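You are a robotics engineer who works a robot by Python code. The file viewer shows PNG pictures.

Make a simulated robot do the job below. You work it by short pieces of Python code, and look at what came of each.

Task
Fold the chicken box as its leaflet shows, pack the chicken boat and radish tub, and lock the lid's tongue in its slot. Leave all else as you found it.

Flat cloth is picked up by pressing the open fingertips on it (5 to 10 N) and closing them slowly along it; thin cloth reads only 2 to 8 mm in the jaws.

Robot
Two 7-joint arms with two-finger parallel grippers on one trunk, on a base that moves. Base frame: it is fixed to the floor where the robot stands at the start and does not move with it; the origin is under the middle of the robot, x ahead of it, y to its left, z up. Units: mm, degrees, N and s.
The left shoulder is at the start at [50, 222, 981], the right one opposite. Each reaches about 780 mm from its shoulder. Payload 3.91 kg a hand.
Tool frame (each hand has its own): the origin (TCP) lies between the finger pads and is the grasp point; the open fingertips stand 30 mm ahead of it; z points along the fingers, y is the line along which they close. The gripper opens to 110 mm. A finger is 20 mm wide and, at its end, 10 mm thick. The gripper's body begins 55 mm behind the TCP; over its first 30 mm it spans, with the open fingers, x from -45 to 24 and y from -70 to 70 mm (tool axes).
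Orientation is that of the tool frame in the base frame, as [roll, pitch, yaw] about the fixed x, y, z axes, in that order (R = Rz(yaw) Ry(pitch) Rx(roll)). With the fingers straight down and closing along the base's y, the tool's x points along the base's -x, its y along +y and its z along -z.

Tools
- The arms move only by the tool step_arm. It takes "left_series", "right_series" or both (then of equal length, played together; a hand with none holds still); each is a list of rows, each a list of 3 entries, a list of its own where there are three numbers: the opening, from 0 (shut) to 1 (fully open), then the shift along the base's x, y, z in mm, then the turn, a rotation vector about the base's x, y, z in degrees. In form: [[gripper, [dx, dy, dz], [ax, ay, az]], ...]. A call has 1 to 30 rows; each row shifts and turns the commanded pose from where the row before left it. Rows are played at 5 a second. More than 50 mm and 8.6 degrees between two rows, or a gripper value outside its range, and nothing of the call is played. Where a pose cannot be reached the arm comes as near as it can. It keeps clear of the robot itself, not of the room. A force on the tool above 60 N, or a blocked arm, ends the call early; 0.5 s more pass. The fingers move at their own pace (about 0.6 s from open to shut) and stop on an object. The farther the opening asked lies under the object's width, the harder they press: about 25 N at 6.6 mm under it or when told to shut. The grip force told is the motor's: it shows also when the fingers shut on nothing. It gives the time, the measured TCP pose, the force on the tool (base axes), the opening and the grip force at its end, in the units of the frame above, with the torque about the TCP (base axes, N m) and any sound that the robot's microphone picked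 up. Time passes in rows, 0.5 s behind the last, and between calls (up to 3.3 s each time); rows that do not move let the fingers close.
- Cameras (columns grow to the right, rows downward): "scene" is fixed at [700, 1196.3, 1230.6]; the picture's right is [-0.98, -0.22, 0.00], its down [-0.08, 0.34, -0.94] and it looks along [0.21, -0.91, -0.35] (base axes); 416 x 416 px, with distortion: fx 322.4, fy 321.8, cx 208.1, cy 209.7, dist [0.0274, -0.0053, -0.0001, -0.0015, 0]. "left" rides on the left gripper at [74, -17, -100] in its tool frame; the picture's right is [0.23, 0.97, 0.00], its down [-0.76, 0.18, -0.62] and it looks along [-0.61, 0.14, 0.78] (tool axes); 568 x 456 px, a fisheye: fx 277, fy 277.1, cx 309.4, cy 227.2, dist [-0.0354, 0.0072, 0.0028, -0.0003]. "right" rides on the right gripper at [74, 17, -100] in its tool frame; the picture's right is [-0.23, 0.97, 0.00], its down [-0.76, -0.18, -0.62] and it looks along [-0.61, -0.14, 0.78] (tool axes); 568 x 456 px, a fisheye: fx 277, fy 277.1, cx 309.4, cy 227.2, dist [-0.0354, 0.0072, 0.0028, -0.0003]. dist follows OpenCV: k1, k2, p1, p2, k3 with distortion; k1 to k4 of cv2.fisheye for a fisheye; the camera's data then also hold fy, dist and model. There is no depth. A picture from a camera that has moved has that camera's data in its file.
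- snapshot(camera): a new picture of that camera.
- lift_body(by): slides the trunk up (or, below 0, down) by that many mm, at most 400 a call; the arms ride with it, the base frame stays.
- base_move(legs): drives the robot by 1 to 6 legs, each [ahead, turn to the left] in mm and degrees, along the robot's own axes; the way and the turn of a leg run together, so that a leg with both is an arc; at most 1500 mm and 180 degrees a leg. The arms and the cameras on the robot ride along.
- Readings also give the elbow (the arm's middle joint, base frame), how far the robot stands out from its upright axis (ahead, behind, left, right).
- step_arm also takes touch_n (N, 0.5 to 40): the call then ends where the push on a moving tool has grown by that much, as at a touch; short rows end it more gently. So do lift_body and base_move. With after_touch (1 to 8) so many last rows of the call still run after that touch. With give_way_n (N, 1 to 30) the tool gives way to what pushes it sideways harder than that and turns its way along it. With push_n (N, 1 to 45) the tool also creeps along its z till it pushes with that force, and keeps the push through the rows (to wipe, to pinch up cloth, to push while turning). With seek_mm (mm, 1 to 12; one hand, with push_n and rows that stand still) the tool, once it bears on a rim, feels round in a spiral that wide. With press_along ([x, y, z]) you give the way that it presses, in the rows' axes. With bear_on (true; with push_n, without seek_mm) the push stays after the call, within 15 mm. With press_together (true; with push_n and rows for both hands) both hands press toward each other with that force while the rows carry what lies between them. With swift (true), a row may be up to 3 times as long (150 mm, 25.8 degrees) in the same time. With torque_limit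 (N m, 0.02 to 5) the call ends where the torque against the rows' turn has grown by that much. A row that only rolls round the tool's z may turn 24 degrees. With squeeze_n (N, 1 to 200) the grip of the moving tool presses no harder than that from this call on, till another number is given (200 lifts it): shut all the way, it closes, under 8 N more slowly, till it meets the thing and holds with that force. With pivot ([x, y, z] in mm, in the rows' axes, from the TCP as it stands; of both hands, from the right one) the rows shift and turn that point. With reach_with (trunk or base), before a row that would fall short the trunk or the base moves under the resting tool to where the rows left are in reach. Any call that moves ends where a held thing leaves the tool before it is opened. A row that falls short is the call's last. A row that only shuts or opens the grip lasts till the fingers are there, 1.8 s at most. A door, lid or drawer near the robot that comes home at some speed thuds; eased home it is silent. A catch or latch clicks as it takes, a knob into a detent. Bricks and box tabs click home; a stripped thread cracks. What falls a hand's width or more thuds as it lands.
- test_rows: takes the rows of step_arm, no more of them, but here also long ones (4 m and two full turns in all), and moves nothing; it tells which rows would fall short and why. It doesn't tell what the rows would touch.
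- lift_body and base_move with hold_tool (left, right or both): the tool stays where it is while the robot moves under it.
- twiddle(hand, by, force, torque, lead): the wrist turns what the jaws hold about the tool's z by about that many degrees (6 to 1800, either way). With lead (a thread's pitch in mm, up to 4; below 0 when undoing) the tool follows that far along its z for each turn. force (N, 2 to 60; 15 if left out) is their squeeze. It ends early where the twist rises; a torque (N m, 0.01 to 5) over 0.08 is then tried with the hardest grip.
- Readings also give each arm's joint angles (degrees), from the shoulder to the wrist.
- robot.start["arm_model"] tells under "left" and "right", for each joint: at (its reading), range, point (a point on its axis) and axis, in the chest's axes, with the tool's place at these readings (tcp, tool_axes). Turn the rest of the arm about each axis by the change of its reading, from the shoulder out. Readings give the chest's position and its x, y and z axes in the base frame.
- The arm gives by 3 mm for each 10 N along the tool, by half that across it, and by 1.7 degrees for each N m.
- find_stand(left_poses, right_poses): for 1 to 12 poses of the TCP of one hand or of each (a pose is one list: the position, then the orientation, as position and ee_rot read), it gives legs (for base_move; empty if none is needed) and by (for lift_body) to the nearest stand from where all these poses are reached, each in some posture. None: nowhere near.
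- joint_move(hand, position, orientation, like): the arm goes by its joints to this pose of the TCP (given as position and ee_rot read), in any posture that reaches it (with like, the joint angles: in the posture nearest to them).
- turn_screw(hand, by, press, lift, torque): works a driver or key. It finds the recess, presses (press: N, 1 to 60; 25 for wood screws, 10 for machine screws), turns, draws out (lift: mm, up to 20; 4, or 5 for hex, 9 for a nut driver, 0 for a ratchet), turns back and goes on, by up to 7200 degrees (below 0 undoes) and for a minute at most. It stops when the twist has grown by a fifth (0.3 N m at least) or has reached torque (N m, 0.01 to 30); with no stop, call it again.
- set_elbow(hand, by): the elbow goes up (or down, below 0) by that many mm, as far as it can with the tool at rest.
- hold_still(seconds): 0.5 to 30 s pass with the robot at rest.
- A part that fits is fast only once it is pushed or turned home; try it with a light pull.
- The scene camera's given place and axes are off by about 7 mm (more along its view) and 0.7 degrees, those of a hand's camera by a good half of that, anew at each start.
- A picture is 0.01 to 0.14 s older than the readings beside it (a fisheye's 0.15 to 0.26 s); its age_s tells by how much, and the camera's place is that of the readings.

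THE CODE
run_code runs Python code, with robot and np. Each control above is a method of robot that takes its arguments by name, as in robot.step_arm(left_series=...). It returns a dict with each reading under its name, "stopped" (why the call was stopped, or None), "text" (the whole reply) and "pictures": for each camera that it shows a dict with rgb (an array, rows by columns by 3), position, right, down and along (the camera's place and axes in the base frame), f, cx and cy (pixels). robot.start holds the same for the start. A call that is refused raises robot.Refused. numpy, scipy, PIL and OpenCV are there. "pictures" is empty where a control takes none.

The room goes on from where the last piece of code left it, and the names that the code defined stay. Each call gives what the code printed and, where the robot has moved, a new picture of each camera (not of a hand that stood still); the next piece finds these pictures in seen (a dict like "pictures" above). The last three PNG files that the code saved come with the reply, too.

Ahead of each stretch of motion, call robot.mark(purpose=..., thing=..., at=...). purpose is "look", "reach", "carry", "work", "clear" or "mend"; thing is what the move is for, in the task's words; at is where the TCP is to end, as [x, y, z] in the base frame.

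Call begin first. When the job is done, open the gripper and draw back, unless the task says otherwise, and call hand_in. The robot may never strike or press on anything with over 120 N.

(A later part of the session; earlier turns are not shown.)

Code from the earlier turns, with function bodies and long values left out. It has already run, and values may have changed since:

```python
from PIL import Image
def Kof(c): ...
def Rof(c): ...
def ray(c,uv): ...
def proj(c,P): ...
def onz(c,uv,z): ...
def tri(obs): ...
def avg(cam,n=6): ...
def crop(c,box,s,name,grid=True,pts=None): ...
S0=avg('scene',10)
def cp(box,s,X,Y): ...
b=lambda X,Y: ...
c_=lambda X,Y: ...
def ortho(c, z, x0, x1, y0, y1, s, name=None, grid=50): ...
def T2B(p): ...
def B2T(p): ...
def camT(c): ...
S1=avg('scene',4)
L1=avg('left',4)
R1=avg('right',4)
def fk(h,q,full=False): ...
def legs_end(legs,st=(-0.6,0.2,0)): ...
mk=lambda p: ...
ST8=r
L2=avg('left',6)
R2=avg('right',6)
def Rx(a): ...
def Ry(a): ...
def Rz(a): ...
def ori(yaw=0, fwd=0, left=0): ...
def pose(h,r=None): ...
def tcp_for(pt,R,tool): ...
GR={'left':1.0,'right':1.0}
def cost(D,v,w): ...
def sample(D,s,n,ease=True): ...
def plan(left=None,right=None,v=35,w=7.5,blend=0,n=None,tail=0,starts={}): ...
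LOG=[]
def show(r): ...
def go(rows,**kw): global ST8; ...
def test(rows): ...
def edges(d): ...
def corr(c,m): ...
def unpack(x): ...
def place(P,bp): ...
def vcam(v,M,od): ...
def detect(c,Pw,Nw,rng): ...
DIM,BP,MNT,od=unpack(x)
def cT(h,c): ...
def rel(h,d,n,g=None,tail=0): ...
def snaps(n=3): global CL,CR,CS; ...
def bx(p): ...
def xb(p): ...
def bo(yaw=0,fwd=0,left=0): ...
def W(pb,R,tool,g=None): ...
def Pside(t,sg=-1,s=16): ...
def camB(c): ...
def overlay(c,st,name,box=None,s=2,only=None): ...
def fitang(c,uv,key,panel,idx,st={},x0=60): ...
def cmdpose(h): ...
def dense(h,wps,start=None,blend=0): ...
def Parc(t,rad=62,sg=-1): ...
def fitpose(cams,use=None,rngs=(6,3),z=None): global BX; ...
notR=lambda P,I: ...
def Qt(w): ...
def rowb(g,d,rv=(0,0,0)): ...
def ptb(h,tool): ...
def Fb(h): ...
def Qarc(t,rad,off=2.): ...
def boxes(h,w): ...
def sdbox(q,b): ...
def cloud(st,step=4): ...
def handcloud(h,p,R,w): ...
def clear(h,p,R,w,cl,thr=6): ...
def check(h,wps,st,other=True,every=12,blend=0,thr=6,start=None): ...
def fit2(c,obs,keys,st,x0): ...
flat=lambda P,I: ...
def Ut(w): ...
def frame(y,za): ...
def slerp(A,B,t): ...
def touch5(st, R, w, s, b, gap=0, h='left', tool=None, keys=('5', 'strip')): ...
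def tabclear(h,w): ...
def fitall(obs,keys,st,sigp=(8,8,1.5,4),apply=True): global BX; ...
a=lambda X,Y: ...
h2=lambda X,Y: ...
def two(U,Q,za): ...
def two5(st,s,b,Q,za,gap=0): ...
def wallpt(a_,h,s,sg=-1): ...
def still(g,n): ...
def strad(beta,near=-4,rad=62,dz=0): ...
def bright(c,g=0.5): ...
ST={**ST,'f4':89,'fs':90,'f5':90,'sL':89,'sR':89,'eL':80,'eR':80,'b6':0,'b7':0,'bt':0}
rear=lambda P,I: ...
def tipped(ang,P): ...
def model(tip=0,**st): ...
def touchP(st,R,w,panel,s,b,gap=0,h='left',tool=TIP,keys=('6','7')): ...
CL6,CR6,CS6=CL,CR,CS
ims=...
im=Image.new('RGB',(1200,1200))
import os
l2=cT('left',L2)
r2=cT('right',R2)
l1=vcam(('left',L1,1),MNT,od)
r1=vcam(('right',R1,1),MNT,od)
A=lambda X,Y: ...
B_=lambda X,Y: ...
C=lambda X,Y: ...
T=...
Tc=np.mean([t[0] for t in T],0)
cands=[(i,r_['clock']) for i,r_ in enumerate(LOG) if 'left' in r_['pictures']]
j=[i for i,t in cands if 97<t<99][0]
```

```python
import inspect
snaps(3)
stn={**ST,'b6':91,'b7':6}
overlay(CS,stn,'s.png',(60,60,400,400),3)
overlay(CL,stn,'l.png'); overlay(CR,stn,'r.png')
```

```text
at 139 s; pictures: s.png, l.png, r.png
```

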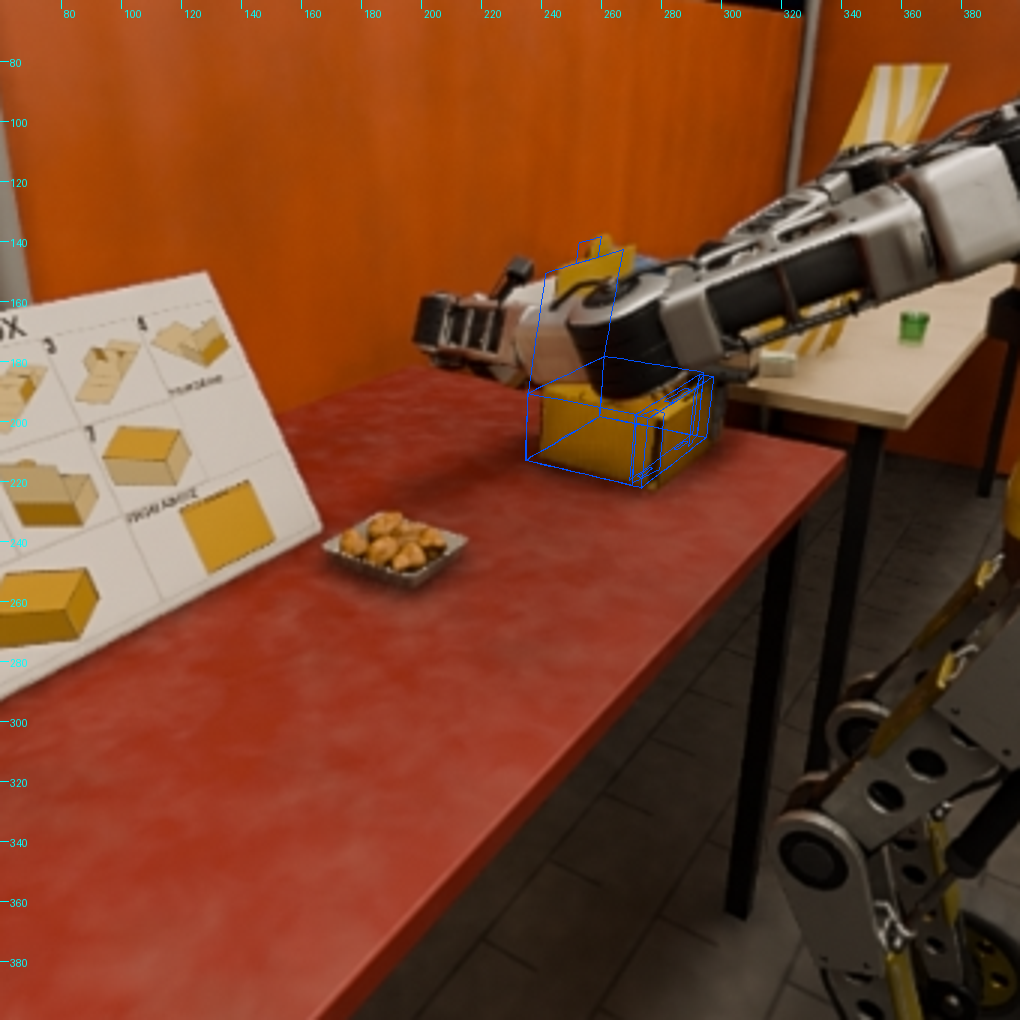

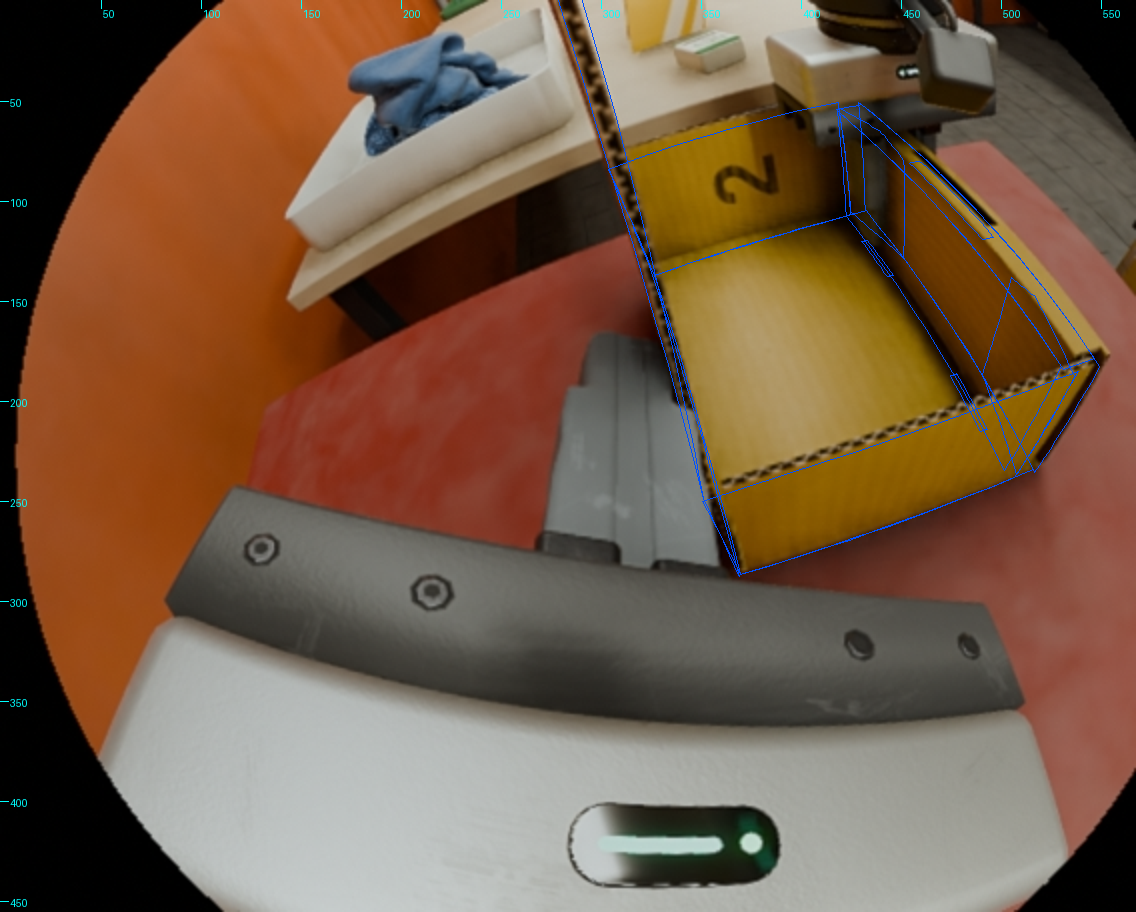

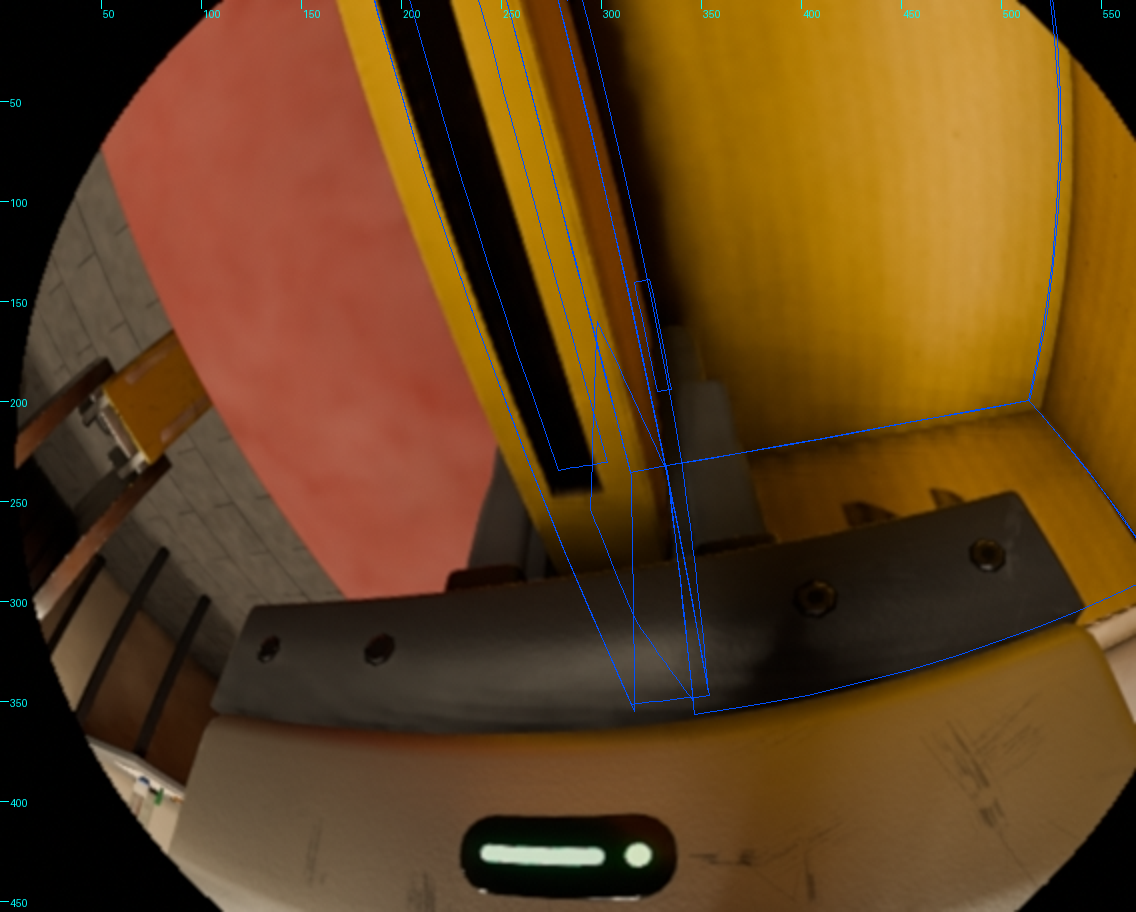

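```python
print(CS['position'])
for uv in [(351,81),(375,81),(340,110),(361,108)]:
    d=ray(CS,uv)[0]
    print(uv,[ (CS['position']+d*(v-CS['position'][1])/d[1]).round(0).tolist() for v in (-270,-400,-550)])
print(onz(CL,[h2(632,52),h2(700,32),h2(680,68),h2(708,73),h2(745,58)],805).round(0))
print(onz(CS,[(325,178),(338,174),(364,173)],805).round(0))
crop(CS,(290,60,416,220),6,'s.png'); crop(CL,(280,0,420,70),7,'l.png')
P0=robot.start['pictures']; print(P0.keys())
Image.fromarray(P0['scene']['rgb']).crop((260,40,416,240)).resize((780,1000),Image.BICUBIC).save('r.png')
print(ST8['text'])
```

```text
[ 188.9 1373.1 1230.6]
(351, 81) [[567.0, -270.0, 1258.0], [597.0, -400.0, 1260.0], [631.0, -550.0, 1262.0]]
(375, 81) [[469.0, -270.0, 1256.0], [491.0, -400.0, 1258.0], [517.0, -550.0, 1260.0]]
(340, 110) [[596.0, -270.0, 1133.0], [628.0, -400.0, 1126.0], [665.0, -550.0, 1117.0]]
(361, 108) [[507.0, -270.0, 1145.0], [532.0, -400.0, 1138.0], [561.0, -550.0, 1130.0]]
[[ 709. -269.  805.]
 [ 617. -268.  805.]
 [ 673. -151.  805.]
 [ 652. -111.  805.]
 [ 605. -127.  805.]]
[[ 620. -262.  805.]
 [ 588. -383.  805.]
 [ 481. -483.  805.]]
dict_keys(['scene', 'right', 'left'])
clock: 138.6
left_position: [864.8, 51.6, 928.7]
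left_ee_rot: [-123.5, -50.9, -176.8]
left_force: [1.1, -0.4, -1.2]
left_mean force: [1.15, -0.29, -0.61]
left_torque: [0.02, -0.02, 0.06]
left_grip_width: 0.0
left_gripper_force: 19.9
left_joint angles: [62.3, 27.4, -70.0, 57.0, 137.3, -64.2, 56.7]
left_elbow: [736.8, 416.6, 1041.0]
right_position: [652.6, -49.2, 829.3]
right_ee_rot: [179.2, -0.4, 69.1]
right_force: [0.4, -0.3, 7.5]
right_mean force: [-0.24, -0.2, 7.92]
right_torque: [0.01, -0.17, 0.17]
right_grip_width: 17.9
right_gripper_force: 22.8
right_joint angles: [77.2, 36.2, -102.7, 107.6, -107.3, 73.7, -15.5]
right_elbow: [468.7, -260.0, 1104.3]
left joints allow a turn about the tool's z of: [230.0, -120.0]
trunk travel left (down, up): [-405.0, 78.0]
robot x, y, heading: [335.3, 208.4, -21.7]
stands out: [612.0, 293.0, 412.0, 445.0]
chest position: [335.2, 203.9, 1161.7]
chest axes: [[0.9303, -0.3669, 0.0004], [0.3669, 0.9303, -0.0001], [-0.0003, 0.0002, 1.0]]
at 139 s; pictures: s.png, l.png, r.png
```

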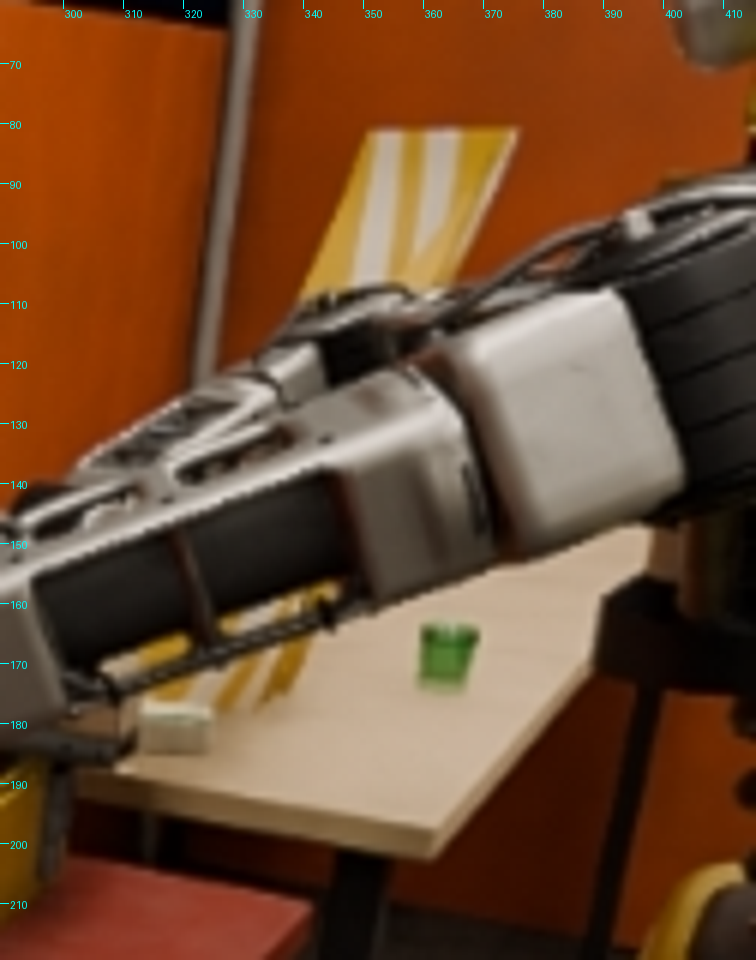

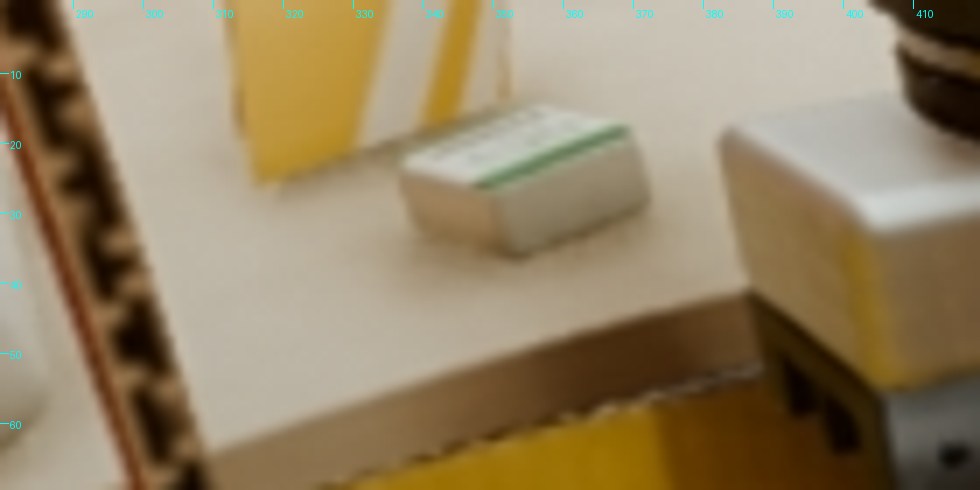

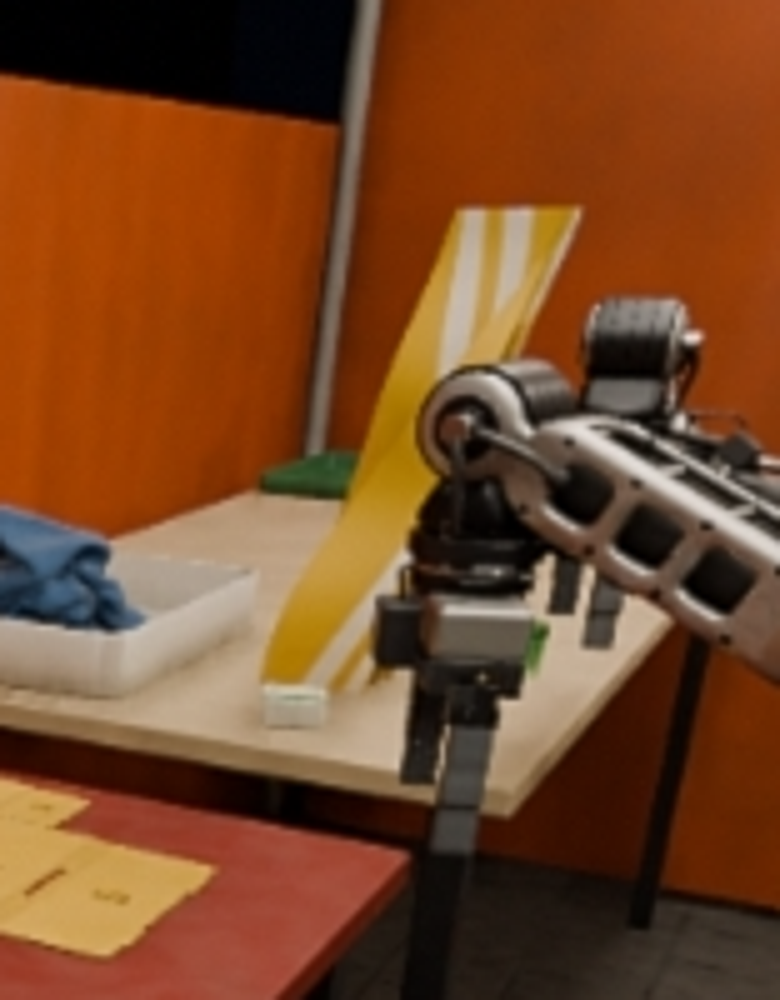

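```python
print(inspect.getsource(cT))
c0=cT('right',P0['right']); print(c0['position'],c0['along'])
pts=[]
for v in (-200,-270,-340):
    for uv in [(351,81),(375,81),(340,110),(361,108),(327,145)]:
        d=ray(CS,uv)[0]; pts.append(CS['position']+d*(v-CS['position'][1])/d[1])
q=proj(c0,np.array(pts)); print(q.round(0).reshape(3,-1))
crop(c0,(0,0,568,456),2,'r.png',pts=q)
crop(CS,(0,130,180,300),6,'s.png')
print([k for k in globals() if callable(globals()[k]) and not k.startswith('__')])
```

```text
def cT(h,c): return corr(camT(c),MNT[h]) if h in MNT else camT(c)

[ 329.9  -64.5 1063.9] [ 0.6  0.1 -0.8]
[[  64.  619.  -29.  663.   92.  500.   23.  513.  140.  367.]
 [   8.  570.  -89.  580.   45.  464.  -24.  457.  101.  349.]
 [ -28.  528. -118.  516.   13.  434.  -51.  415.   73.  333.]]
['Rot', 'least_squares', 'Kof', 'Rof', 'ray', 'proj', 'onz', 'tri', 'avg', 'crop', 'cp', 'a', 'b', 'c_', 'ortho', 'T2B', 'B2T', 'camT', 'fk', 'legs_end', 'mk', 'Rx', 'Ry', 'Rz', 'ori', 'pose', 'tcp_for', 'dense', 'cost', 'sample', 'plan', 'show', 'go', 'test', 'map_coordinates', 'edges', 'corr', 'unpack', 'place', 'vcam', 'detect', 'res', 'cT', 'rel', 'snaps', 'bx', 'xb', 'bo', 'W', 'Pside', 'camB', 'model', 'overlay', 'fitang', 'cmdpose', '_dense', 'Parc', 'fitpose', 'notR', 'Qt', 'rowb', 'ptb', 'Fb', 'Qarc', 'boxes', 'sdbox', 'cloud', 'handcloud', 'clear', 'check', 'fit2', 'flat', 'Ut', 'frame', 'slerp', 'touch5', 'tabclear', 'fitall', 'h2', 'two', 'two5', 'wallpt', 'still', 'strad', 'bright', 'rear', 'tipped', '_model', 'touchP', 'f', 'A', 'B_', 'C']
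at 139 s; pictures: r.png, s.png
```

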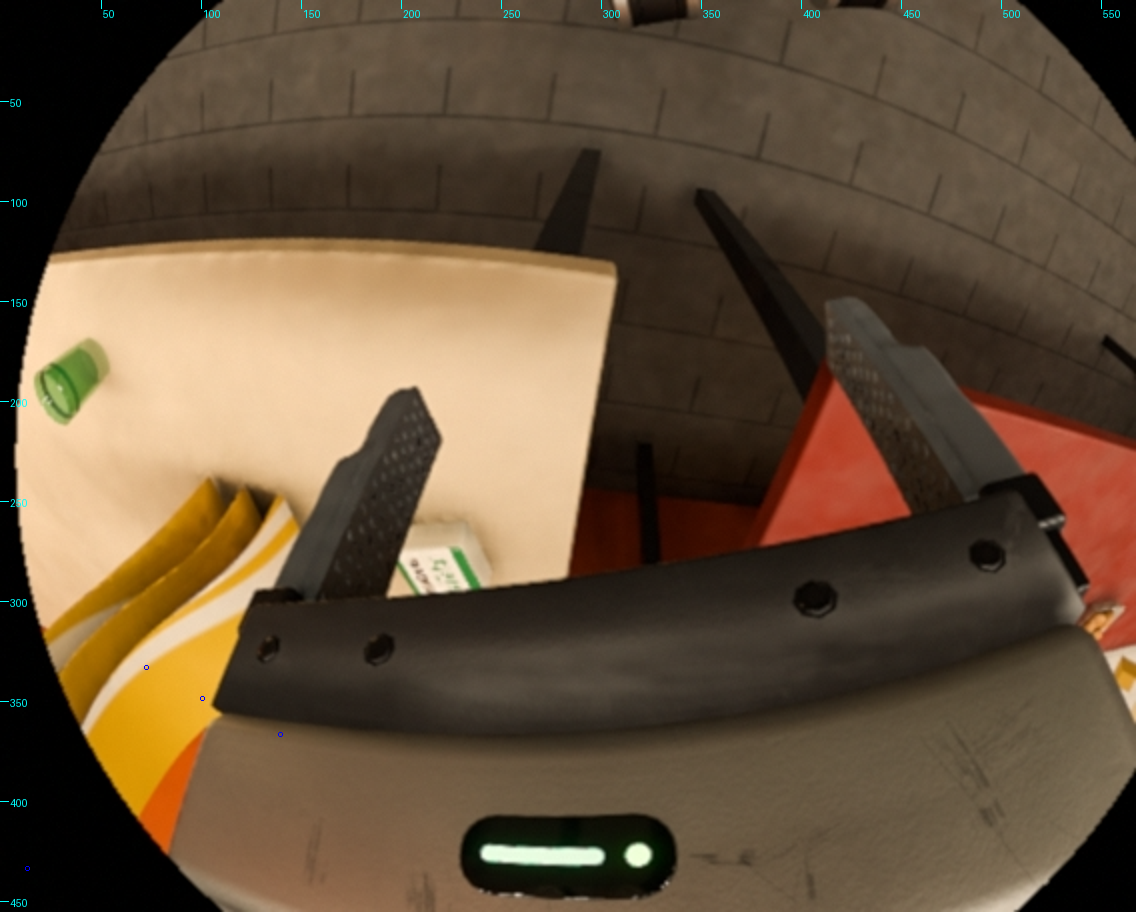

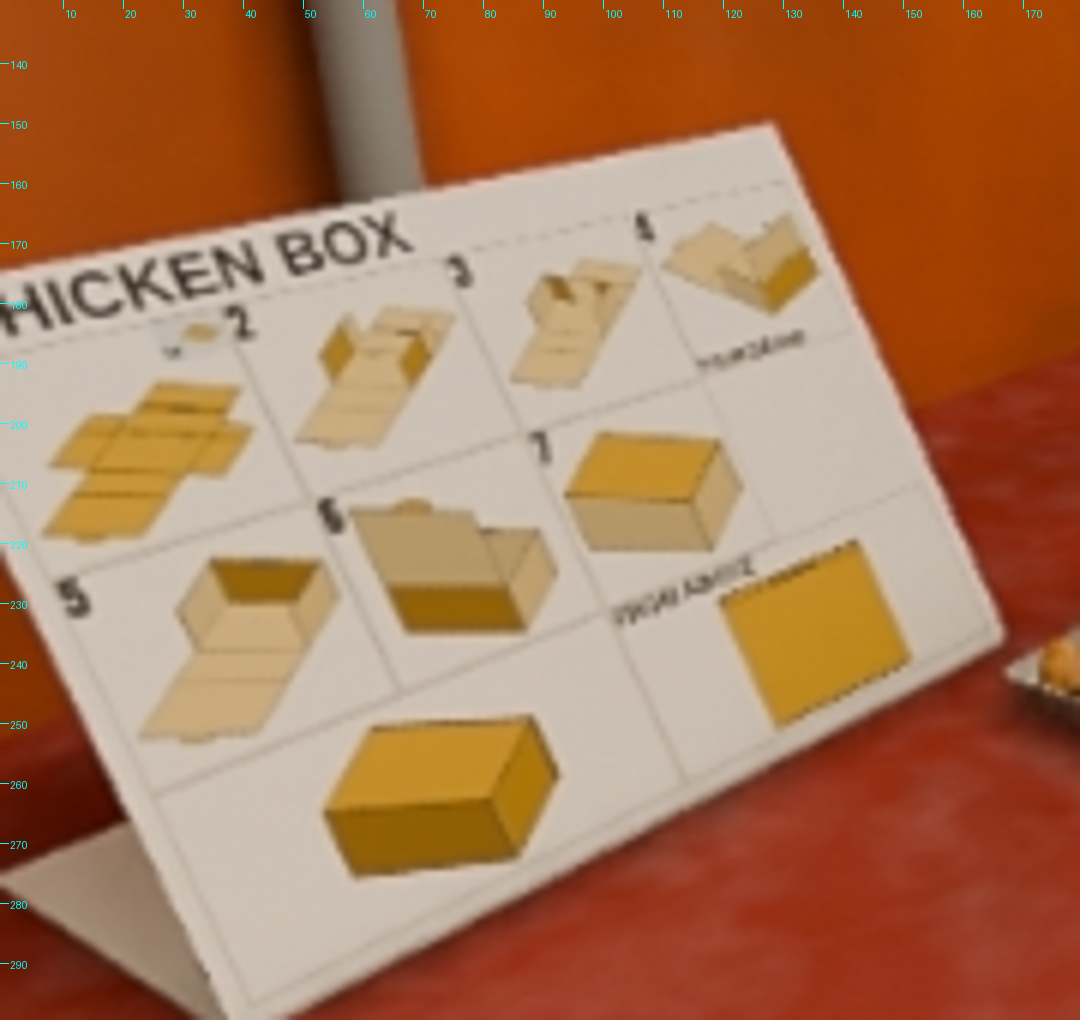

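```python
wl=[touchP({**ST,'b6':f,'b7':5},bo(55,fw,-70),0,'7',44,b) for f,fw,b in ((82,0,87),(72,5,88),(62,10,89),(52,15,90),(44,19,92))]
for w in wl: print(xb(w[0]+w[1][:,2]*30).round(1))
rows=plan(left=wl,v=25,blend=10); test(rows)
for w,f in zip(wl,(82,72,62,52,44)): print(f,clear('left',w[0],w[1],0,cloud({**ST,'b6':f,'b7':5})))
```

```text
[190.3  87.  132.3]
[215.7  88.  124.3]
[239.2  89.  111.6]
[260.8  90.   93.9]
[272.1  92.   79.7]
{'left_series': 6} every row is in reach
82 {'7:tip+': 1.1, '7:fing+': 2.1}
72 {'7:tip+': 1.3, '7:fing+': 1.7}
62 {'7:tip+': 1.6, '7:fing+': 1.3, '7:fing-': 5.3}
52 {'7:tip+': 3.9, '7:fing+': 1.4, '7:fing-': 5.9}
44 {'7:tip+': 3.1, '7:fing+': 1.4, '7:tip-': 4.9, '7:fing-': 3.9}
at 139 s; pictures: scene
```

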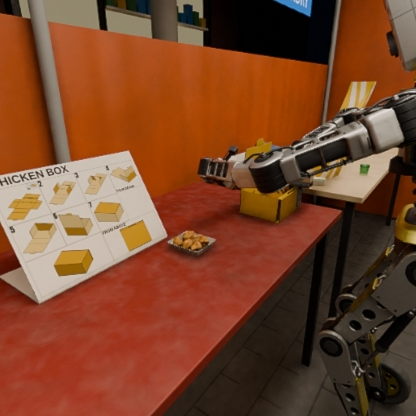

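```python
robot.mark(purpose='clear',thing='back wall of the chicken box',at=T2B(wl[-1][0]).tolist())
go(rows)
snaps(3)
stn={**ST,'b6':45,'b7':3}
overlay(CS,stn,'s.png',(100,100,350,300),4)
overlay(CL,stn,'l.png'); overlay(CR,stn,'r.png')
```

```text
left tcp [873.4 384.5 872.5] tip [883.5 357.9 862.9] z [0.334, -0.887, -0.319] y [-0.774, -0.065, -0.629] F [-0.   0.1 -0.4] T [-0.04, 0.01, 0.01] w 0.0 gf 20.1 q [60.5, 11.6, -61.4, 26.1, 136.6, -55.6, 40.6]
right tcp [622.  204.3 829.3] tip [622.2 204.5 799.3] z [0.009, 0.007, -1.0] y [1.0, 0.024, 0.009] F [-0.4  0.1  7. ] T [0.15, 0.01, 0.07] w 17.9 gf 23.1 q [77.2, 36.1, -102.6, 107.3, -106.8, 73.8, -15.7]
stopped: None | chest [ 231.7  316.7 1161.7] | ["left joints allow a turn about the tool's z of: [210.0, -130.0]"]
at 140 s; pictures: scene, left, s.png, l.png, r.png
```

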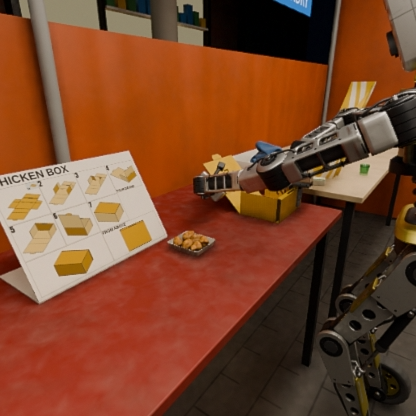

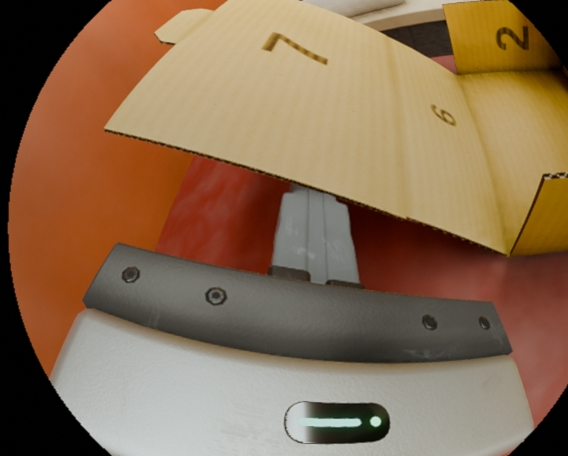

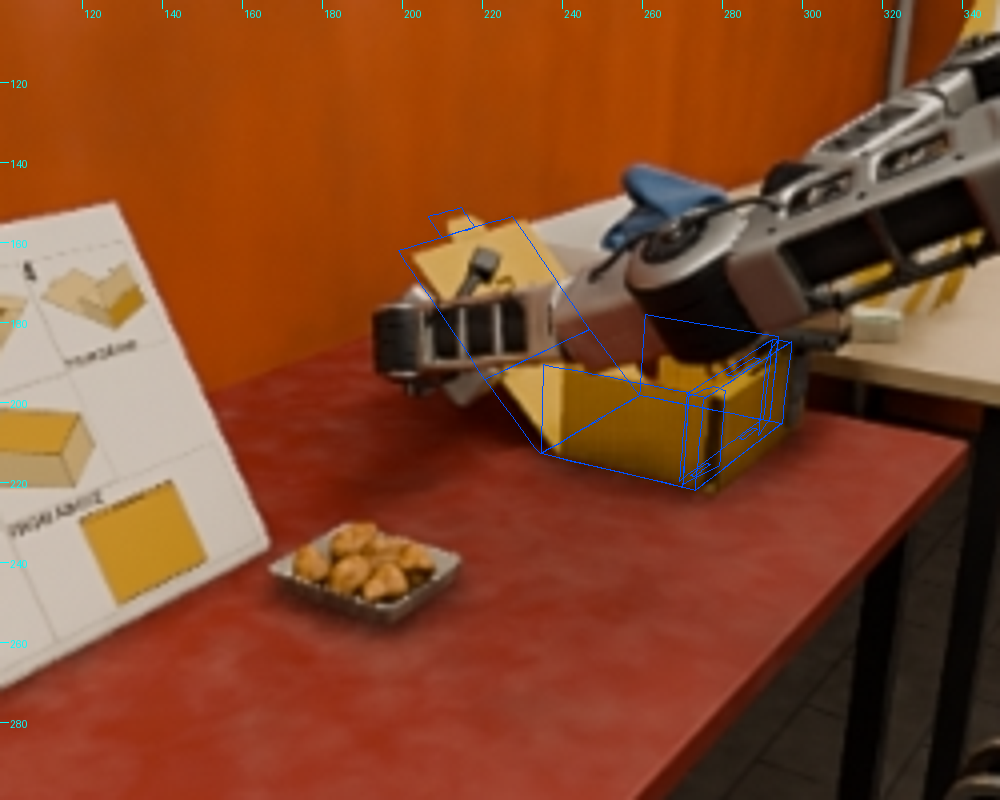

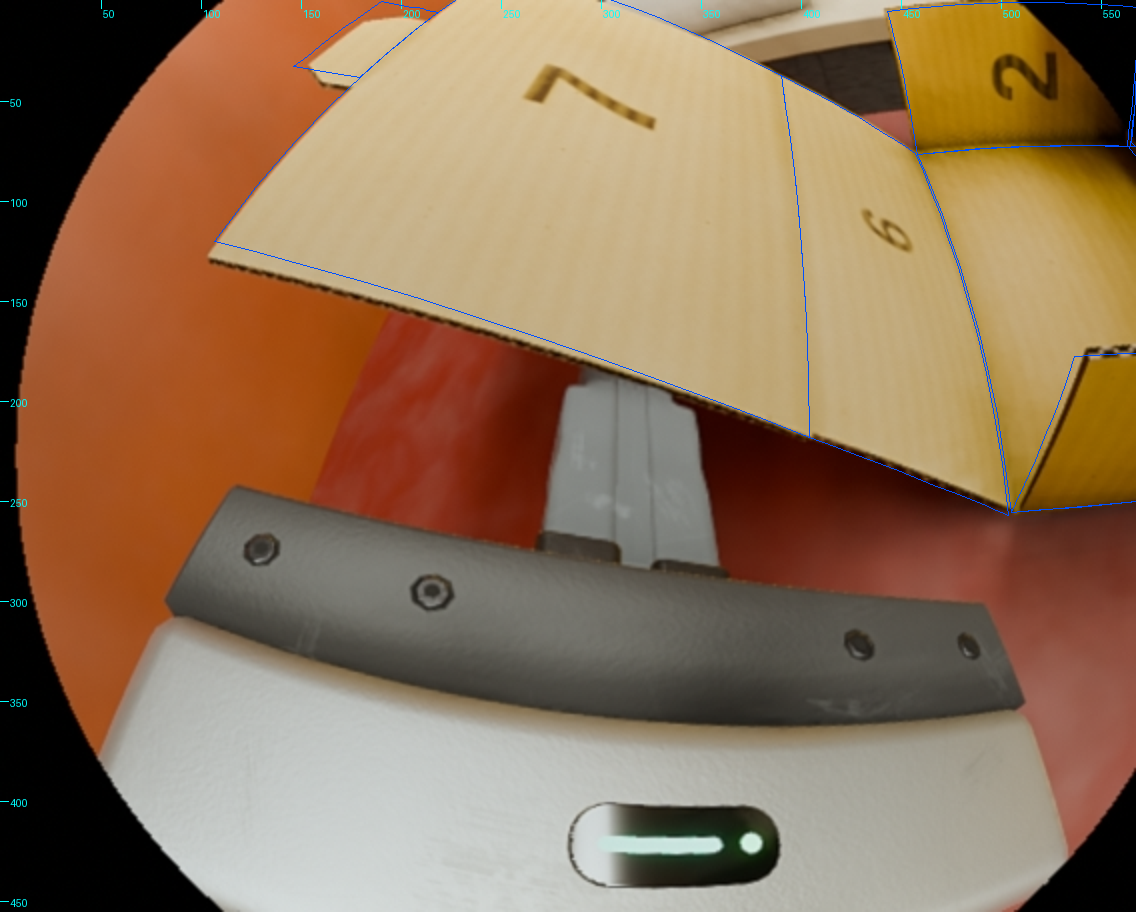

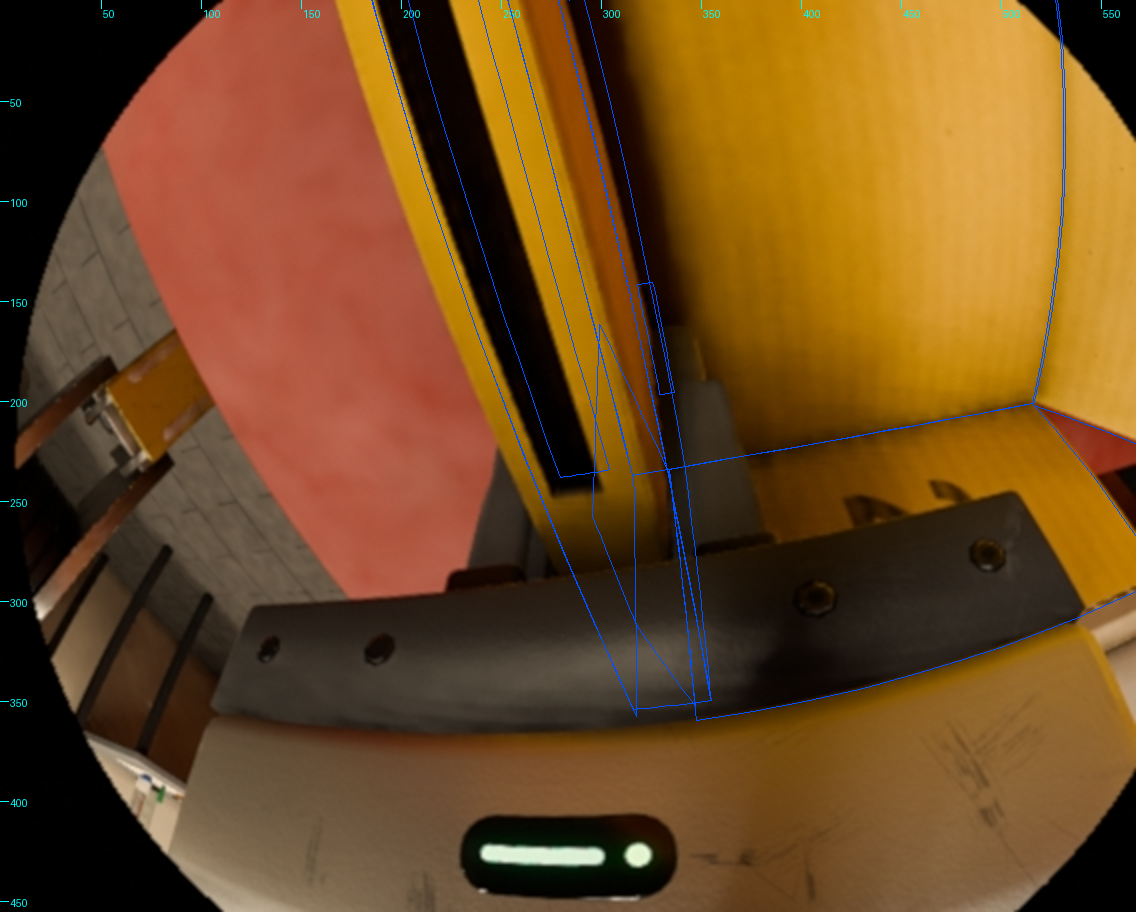

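```python
ST.update(b6=44,b7=2)
p,R=pose('left')
wl=[(p-R[:,2]*45+[4,0,-3],R,0.0),((800,560,900),slerp(R,ori(2.3),0.55),0.5),((746,689,895),ori(2.3),1.0)]
pr,Rr=pose('right')
wr=[(pr+[0,0,85],Rr,0.42),((630,120,950),ori(-85),0.5),((639.5,-90,945),ori(-73),0.7),((639.5,-137.4,915),ori(-71.3),0.75)]
GR0=dict(GR); GR['right']=0.42
rl=plan(left=wl,blend=25,n=17); rr=plan(right=wr,blend=30,n=15,starts={'right':(pr,Rr)})
GR.update(GR0)
d0=T2B(pr-cmdpose('right')[0]); print(d0)
rr['right_series']=[[0.42,d0.tolist(),[0,0,0]],[0.42,[0,0,0],[0,0,0]]]+rr['right_series']
rows={**rl,**rr}
for h in rows: print(h,max(np.linalg.norm(r[1]) for r in rows[h]),max(np.linalg.norm(r[2]) for r in rows[h]))
test(rows)
check('left',wl,ST,blend=25); GR['right']=0.42; check('right',wr,ST,blend=30); GR.update(GR0)
```

```text
[-0.1  0.   2.5]
left_series 28.98192826573139 6.457336525224623
right_series 31.01111492674844 1.791
{'left_series': 17, 'right_series': 17} every row is in reach
0 / 421 [272.1  91.8  80.4] {'7:tip+': 1.0, '7:fing+': 1.3, '7:tip-': 2.4, '7:fing-': 1.9}
12 / 421 [269.1 103.2  83.7] {'7:tip+': 2.2, '7:tip-': 3.7}
24 / 421 [266.1 114.5  86.8] {'7:tip+': 3.5, '7:tip-': 4.9}
at 140 s; pictures: scene
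```

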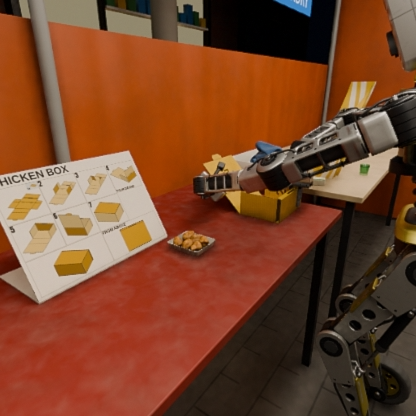

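```python
robot.mark(purpose='reach',thing='chicken boat and radish tub',at=T2B(wl[-1][0]).tolist())
go(rows); print(B2T(ST8['right_elbow']),B2T(ST8['left_elbow']))
snaps(4)
crop(CL,(0,0,568,456),2,'l.png'); crop(CR,(0,0,568,456),2,'r.png')
ortho(CL,804,660,830,600,780,5,'o.png',20)
```

```text
left tcp [748.2 691.  893.8] tip [748.4 691.1 863.8] z [0.005, 0.002, -1.0] y [-0.038, 0.999, 0.002] F [-0.1  0.6 -0.6] T [-0.01, -0.0, 0.01] w 109.7 gf 0.0 q [82.4, 51.6, -93.3, 71.6, 88.3, -79.6, 21.5]
right tcp [ 638.6 -138.4  911.9] tip [ 638.4 -138.4  881.9] z [-0.006, 0.0, -1.0] y [0.949, 0.316, -0.005] F [ 0.7  0.5 -0.3] T [0.0, -0.01, 0.01] w 81.1 gf 0.0 q [84.4, 80.2, -94.9, 94.2, -91.7, 79.8, -93.3]
stopped: None | chest [ 232.1  316.4 1162. ] | ["left joints allow a turn about the tool's z of: [190.0, -150.0]", "right joints allow a turn about the tool's z of: [260.0, -80.0]"]
[ 359.  -194.7 1153.5] [ 473.2  768.1 1134.9]
at 144 s; pictures: scene, right, left, l.png, r.png, o.png
```

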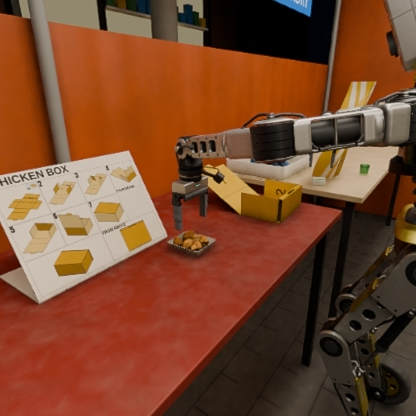

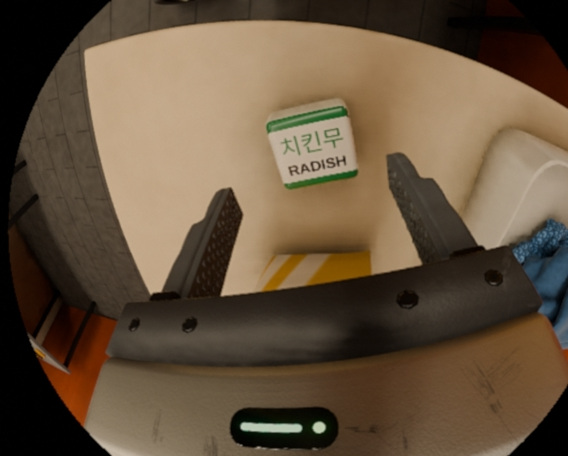

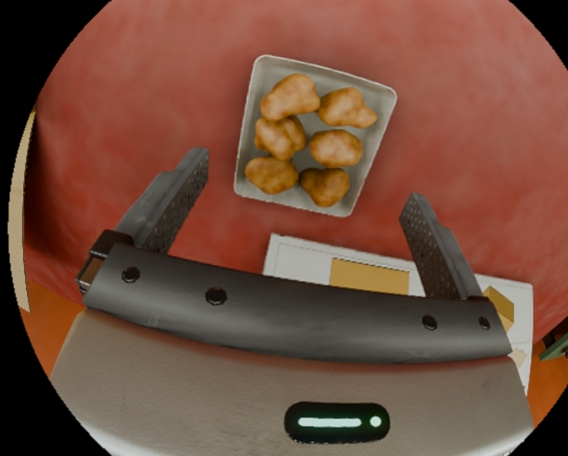

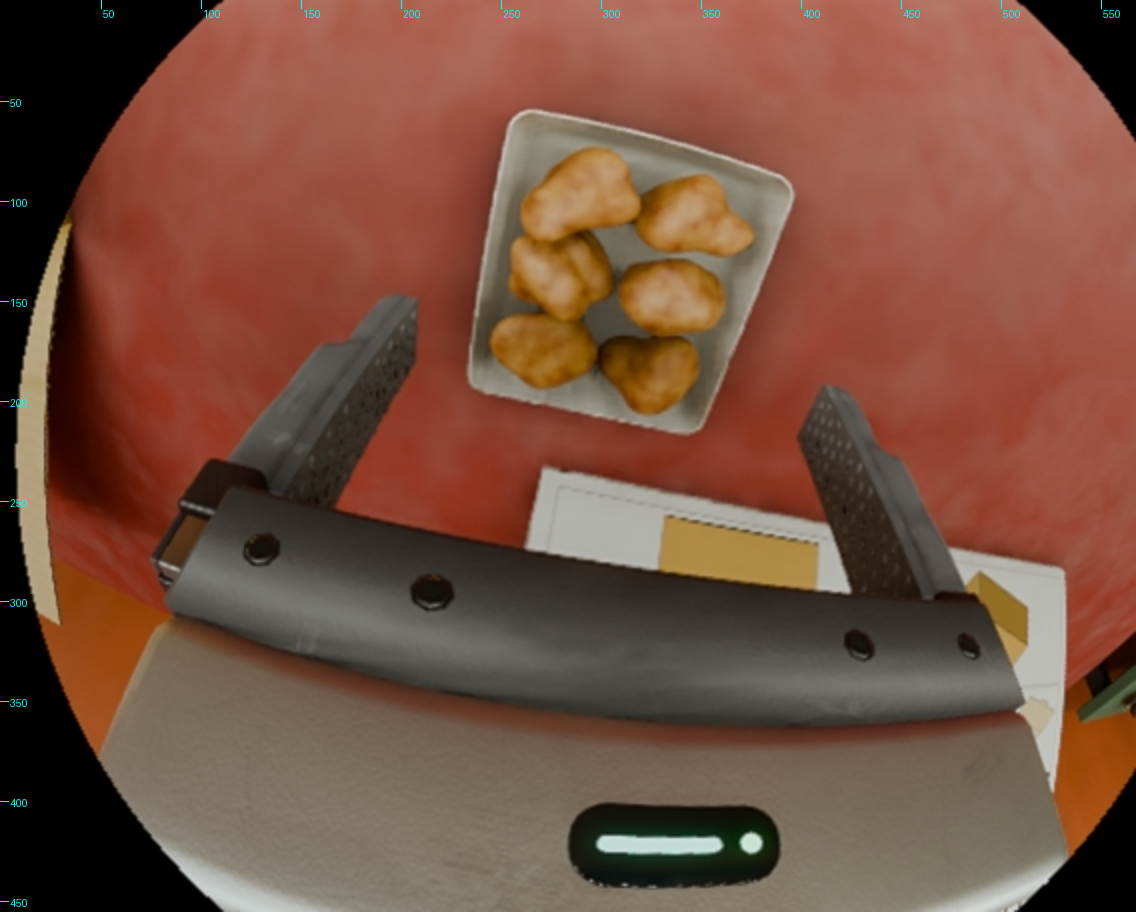

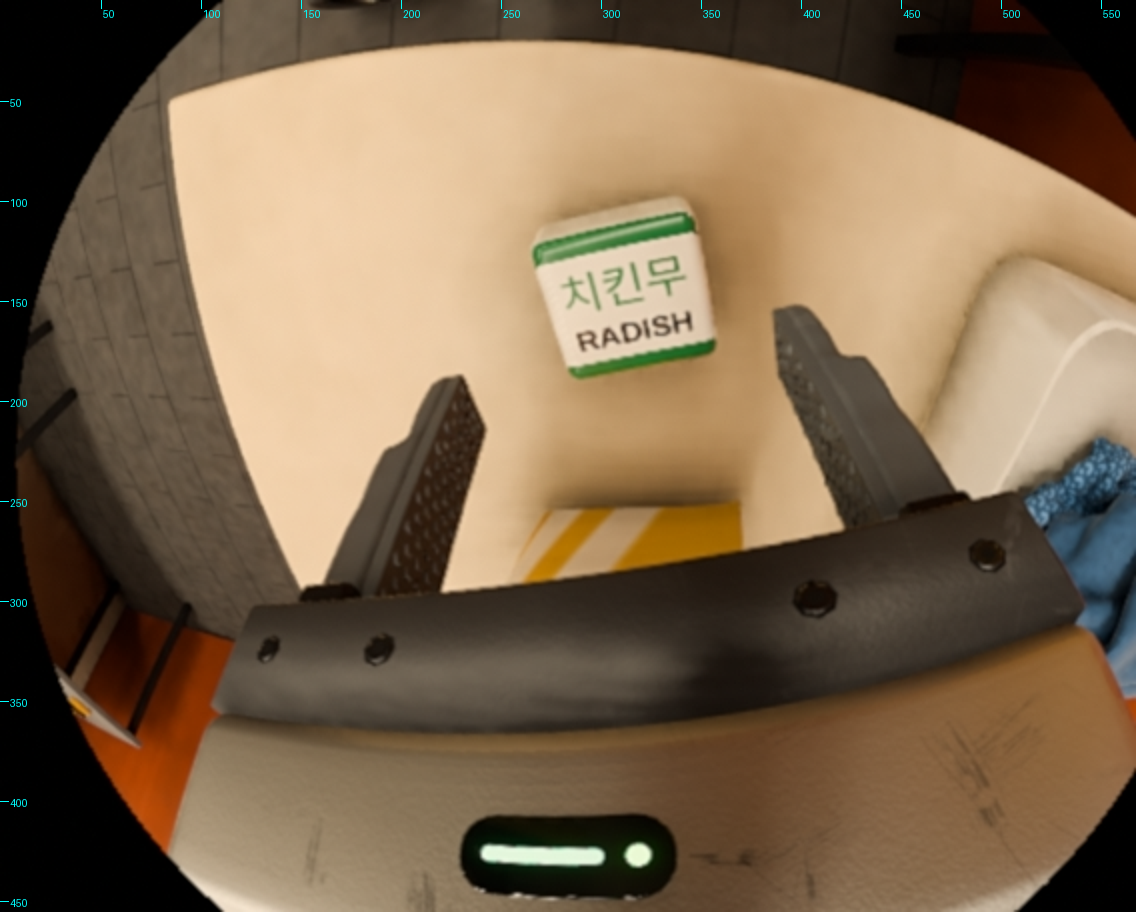

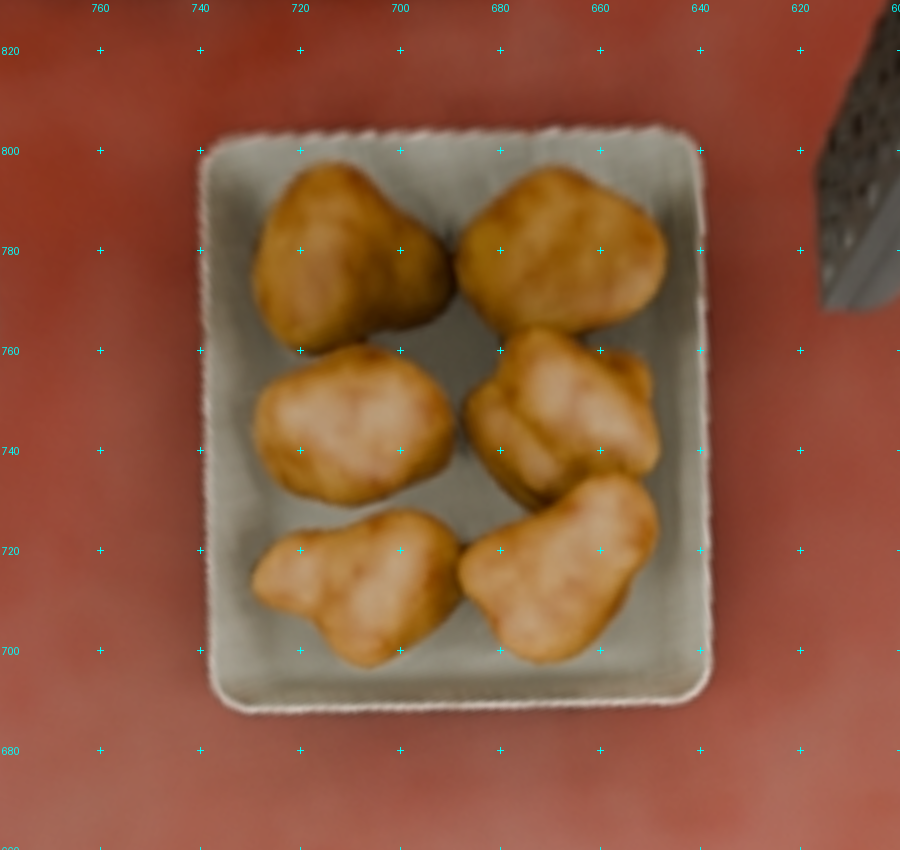

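```python
def fing(h,c):
    p,R=pose(h); w=ST8[h+'_grip_width']
    return proj(c,np.array([p+R@[x,s*w/2,30] for x in(-10,10) for s in(-1,1)]))
crop(CL,(150,120,470,260),4,'l.png',pts=fing('left',CL)); crop(CR,(170,80,450,240),4,'r.png',pts=fing('right',CR))
ortho(CR,833.5,590,690,-190,-90,8,'o.png',10)
CLb,CRt=CL,CR
```

```text
at 144 s; pictures: l.png, r.png, o.png
```

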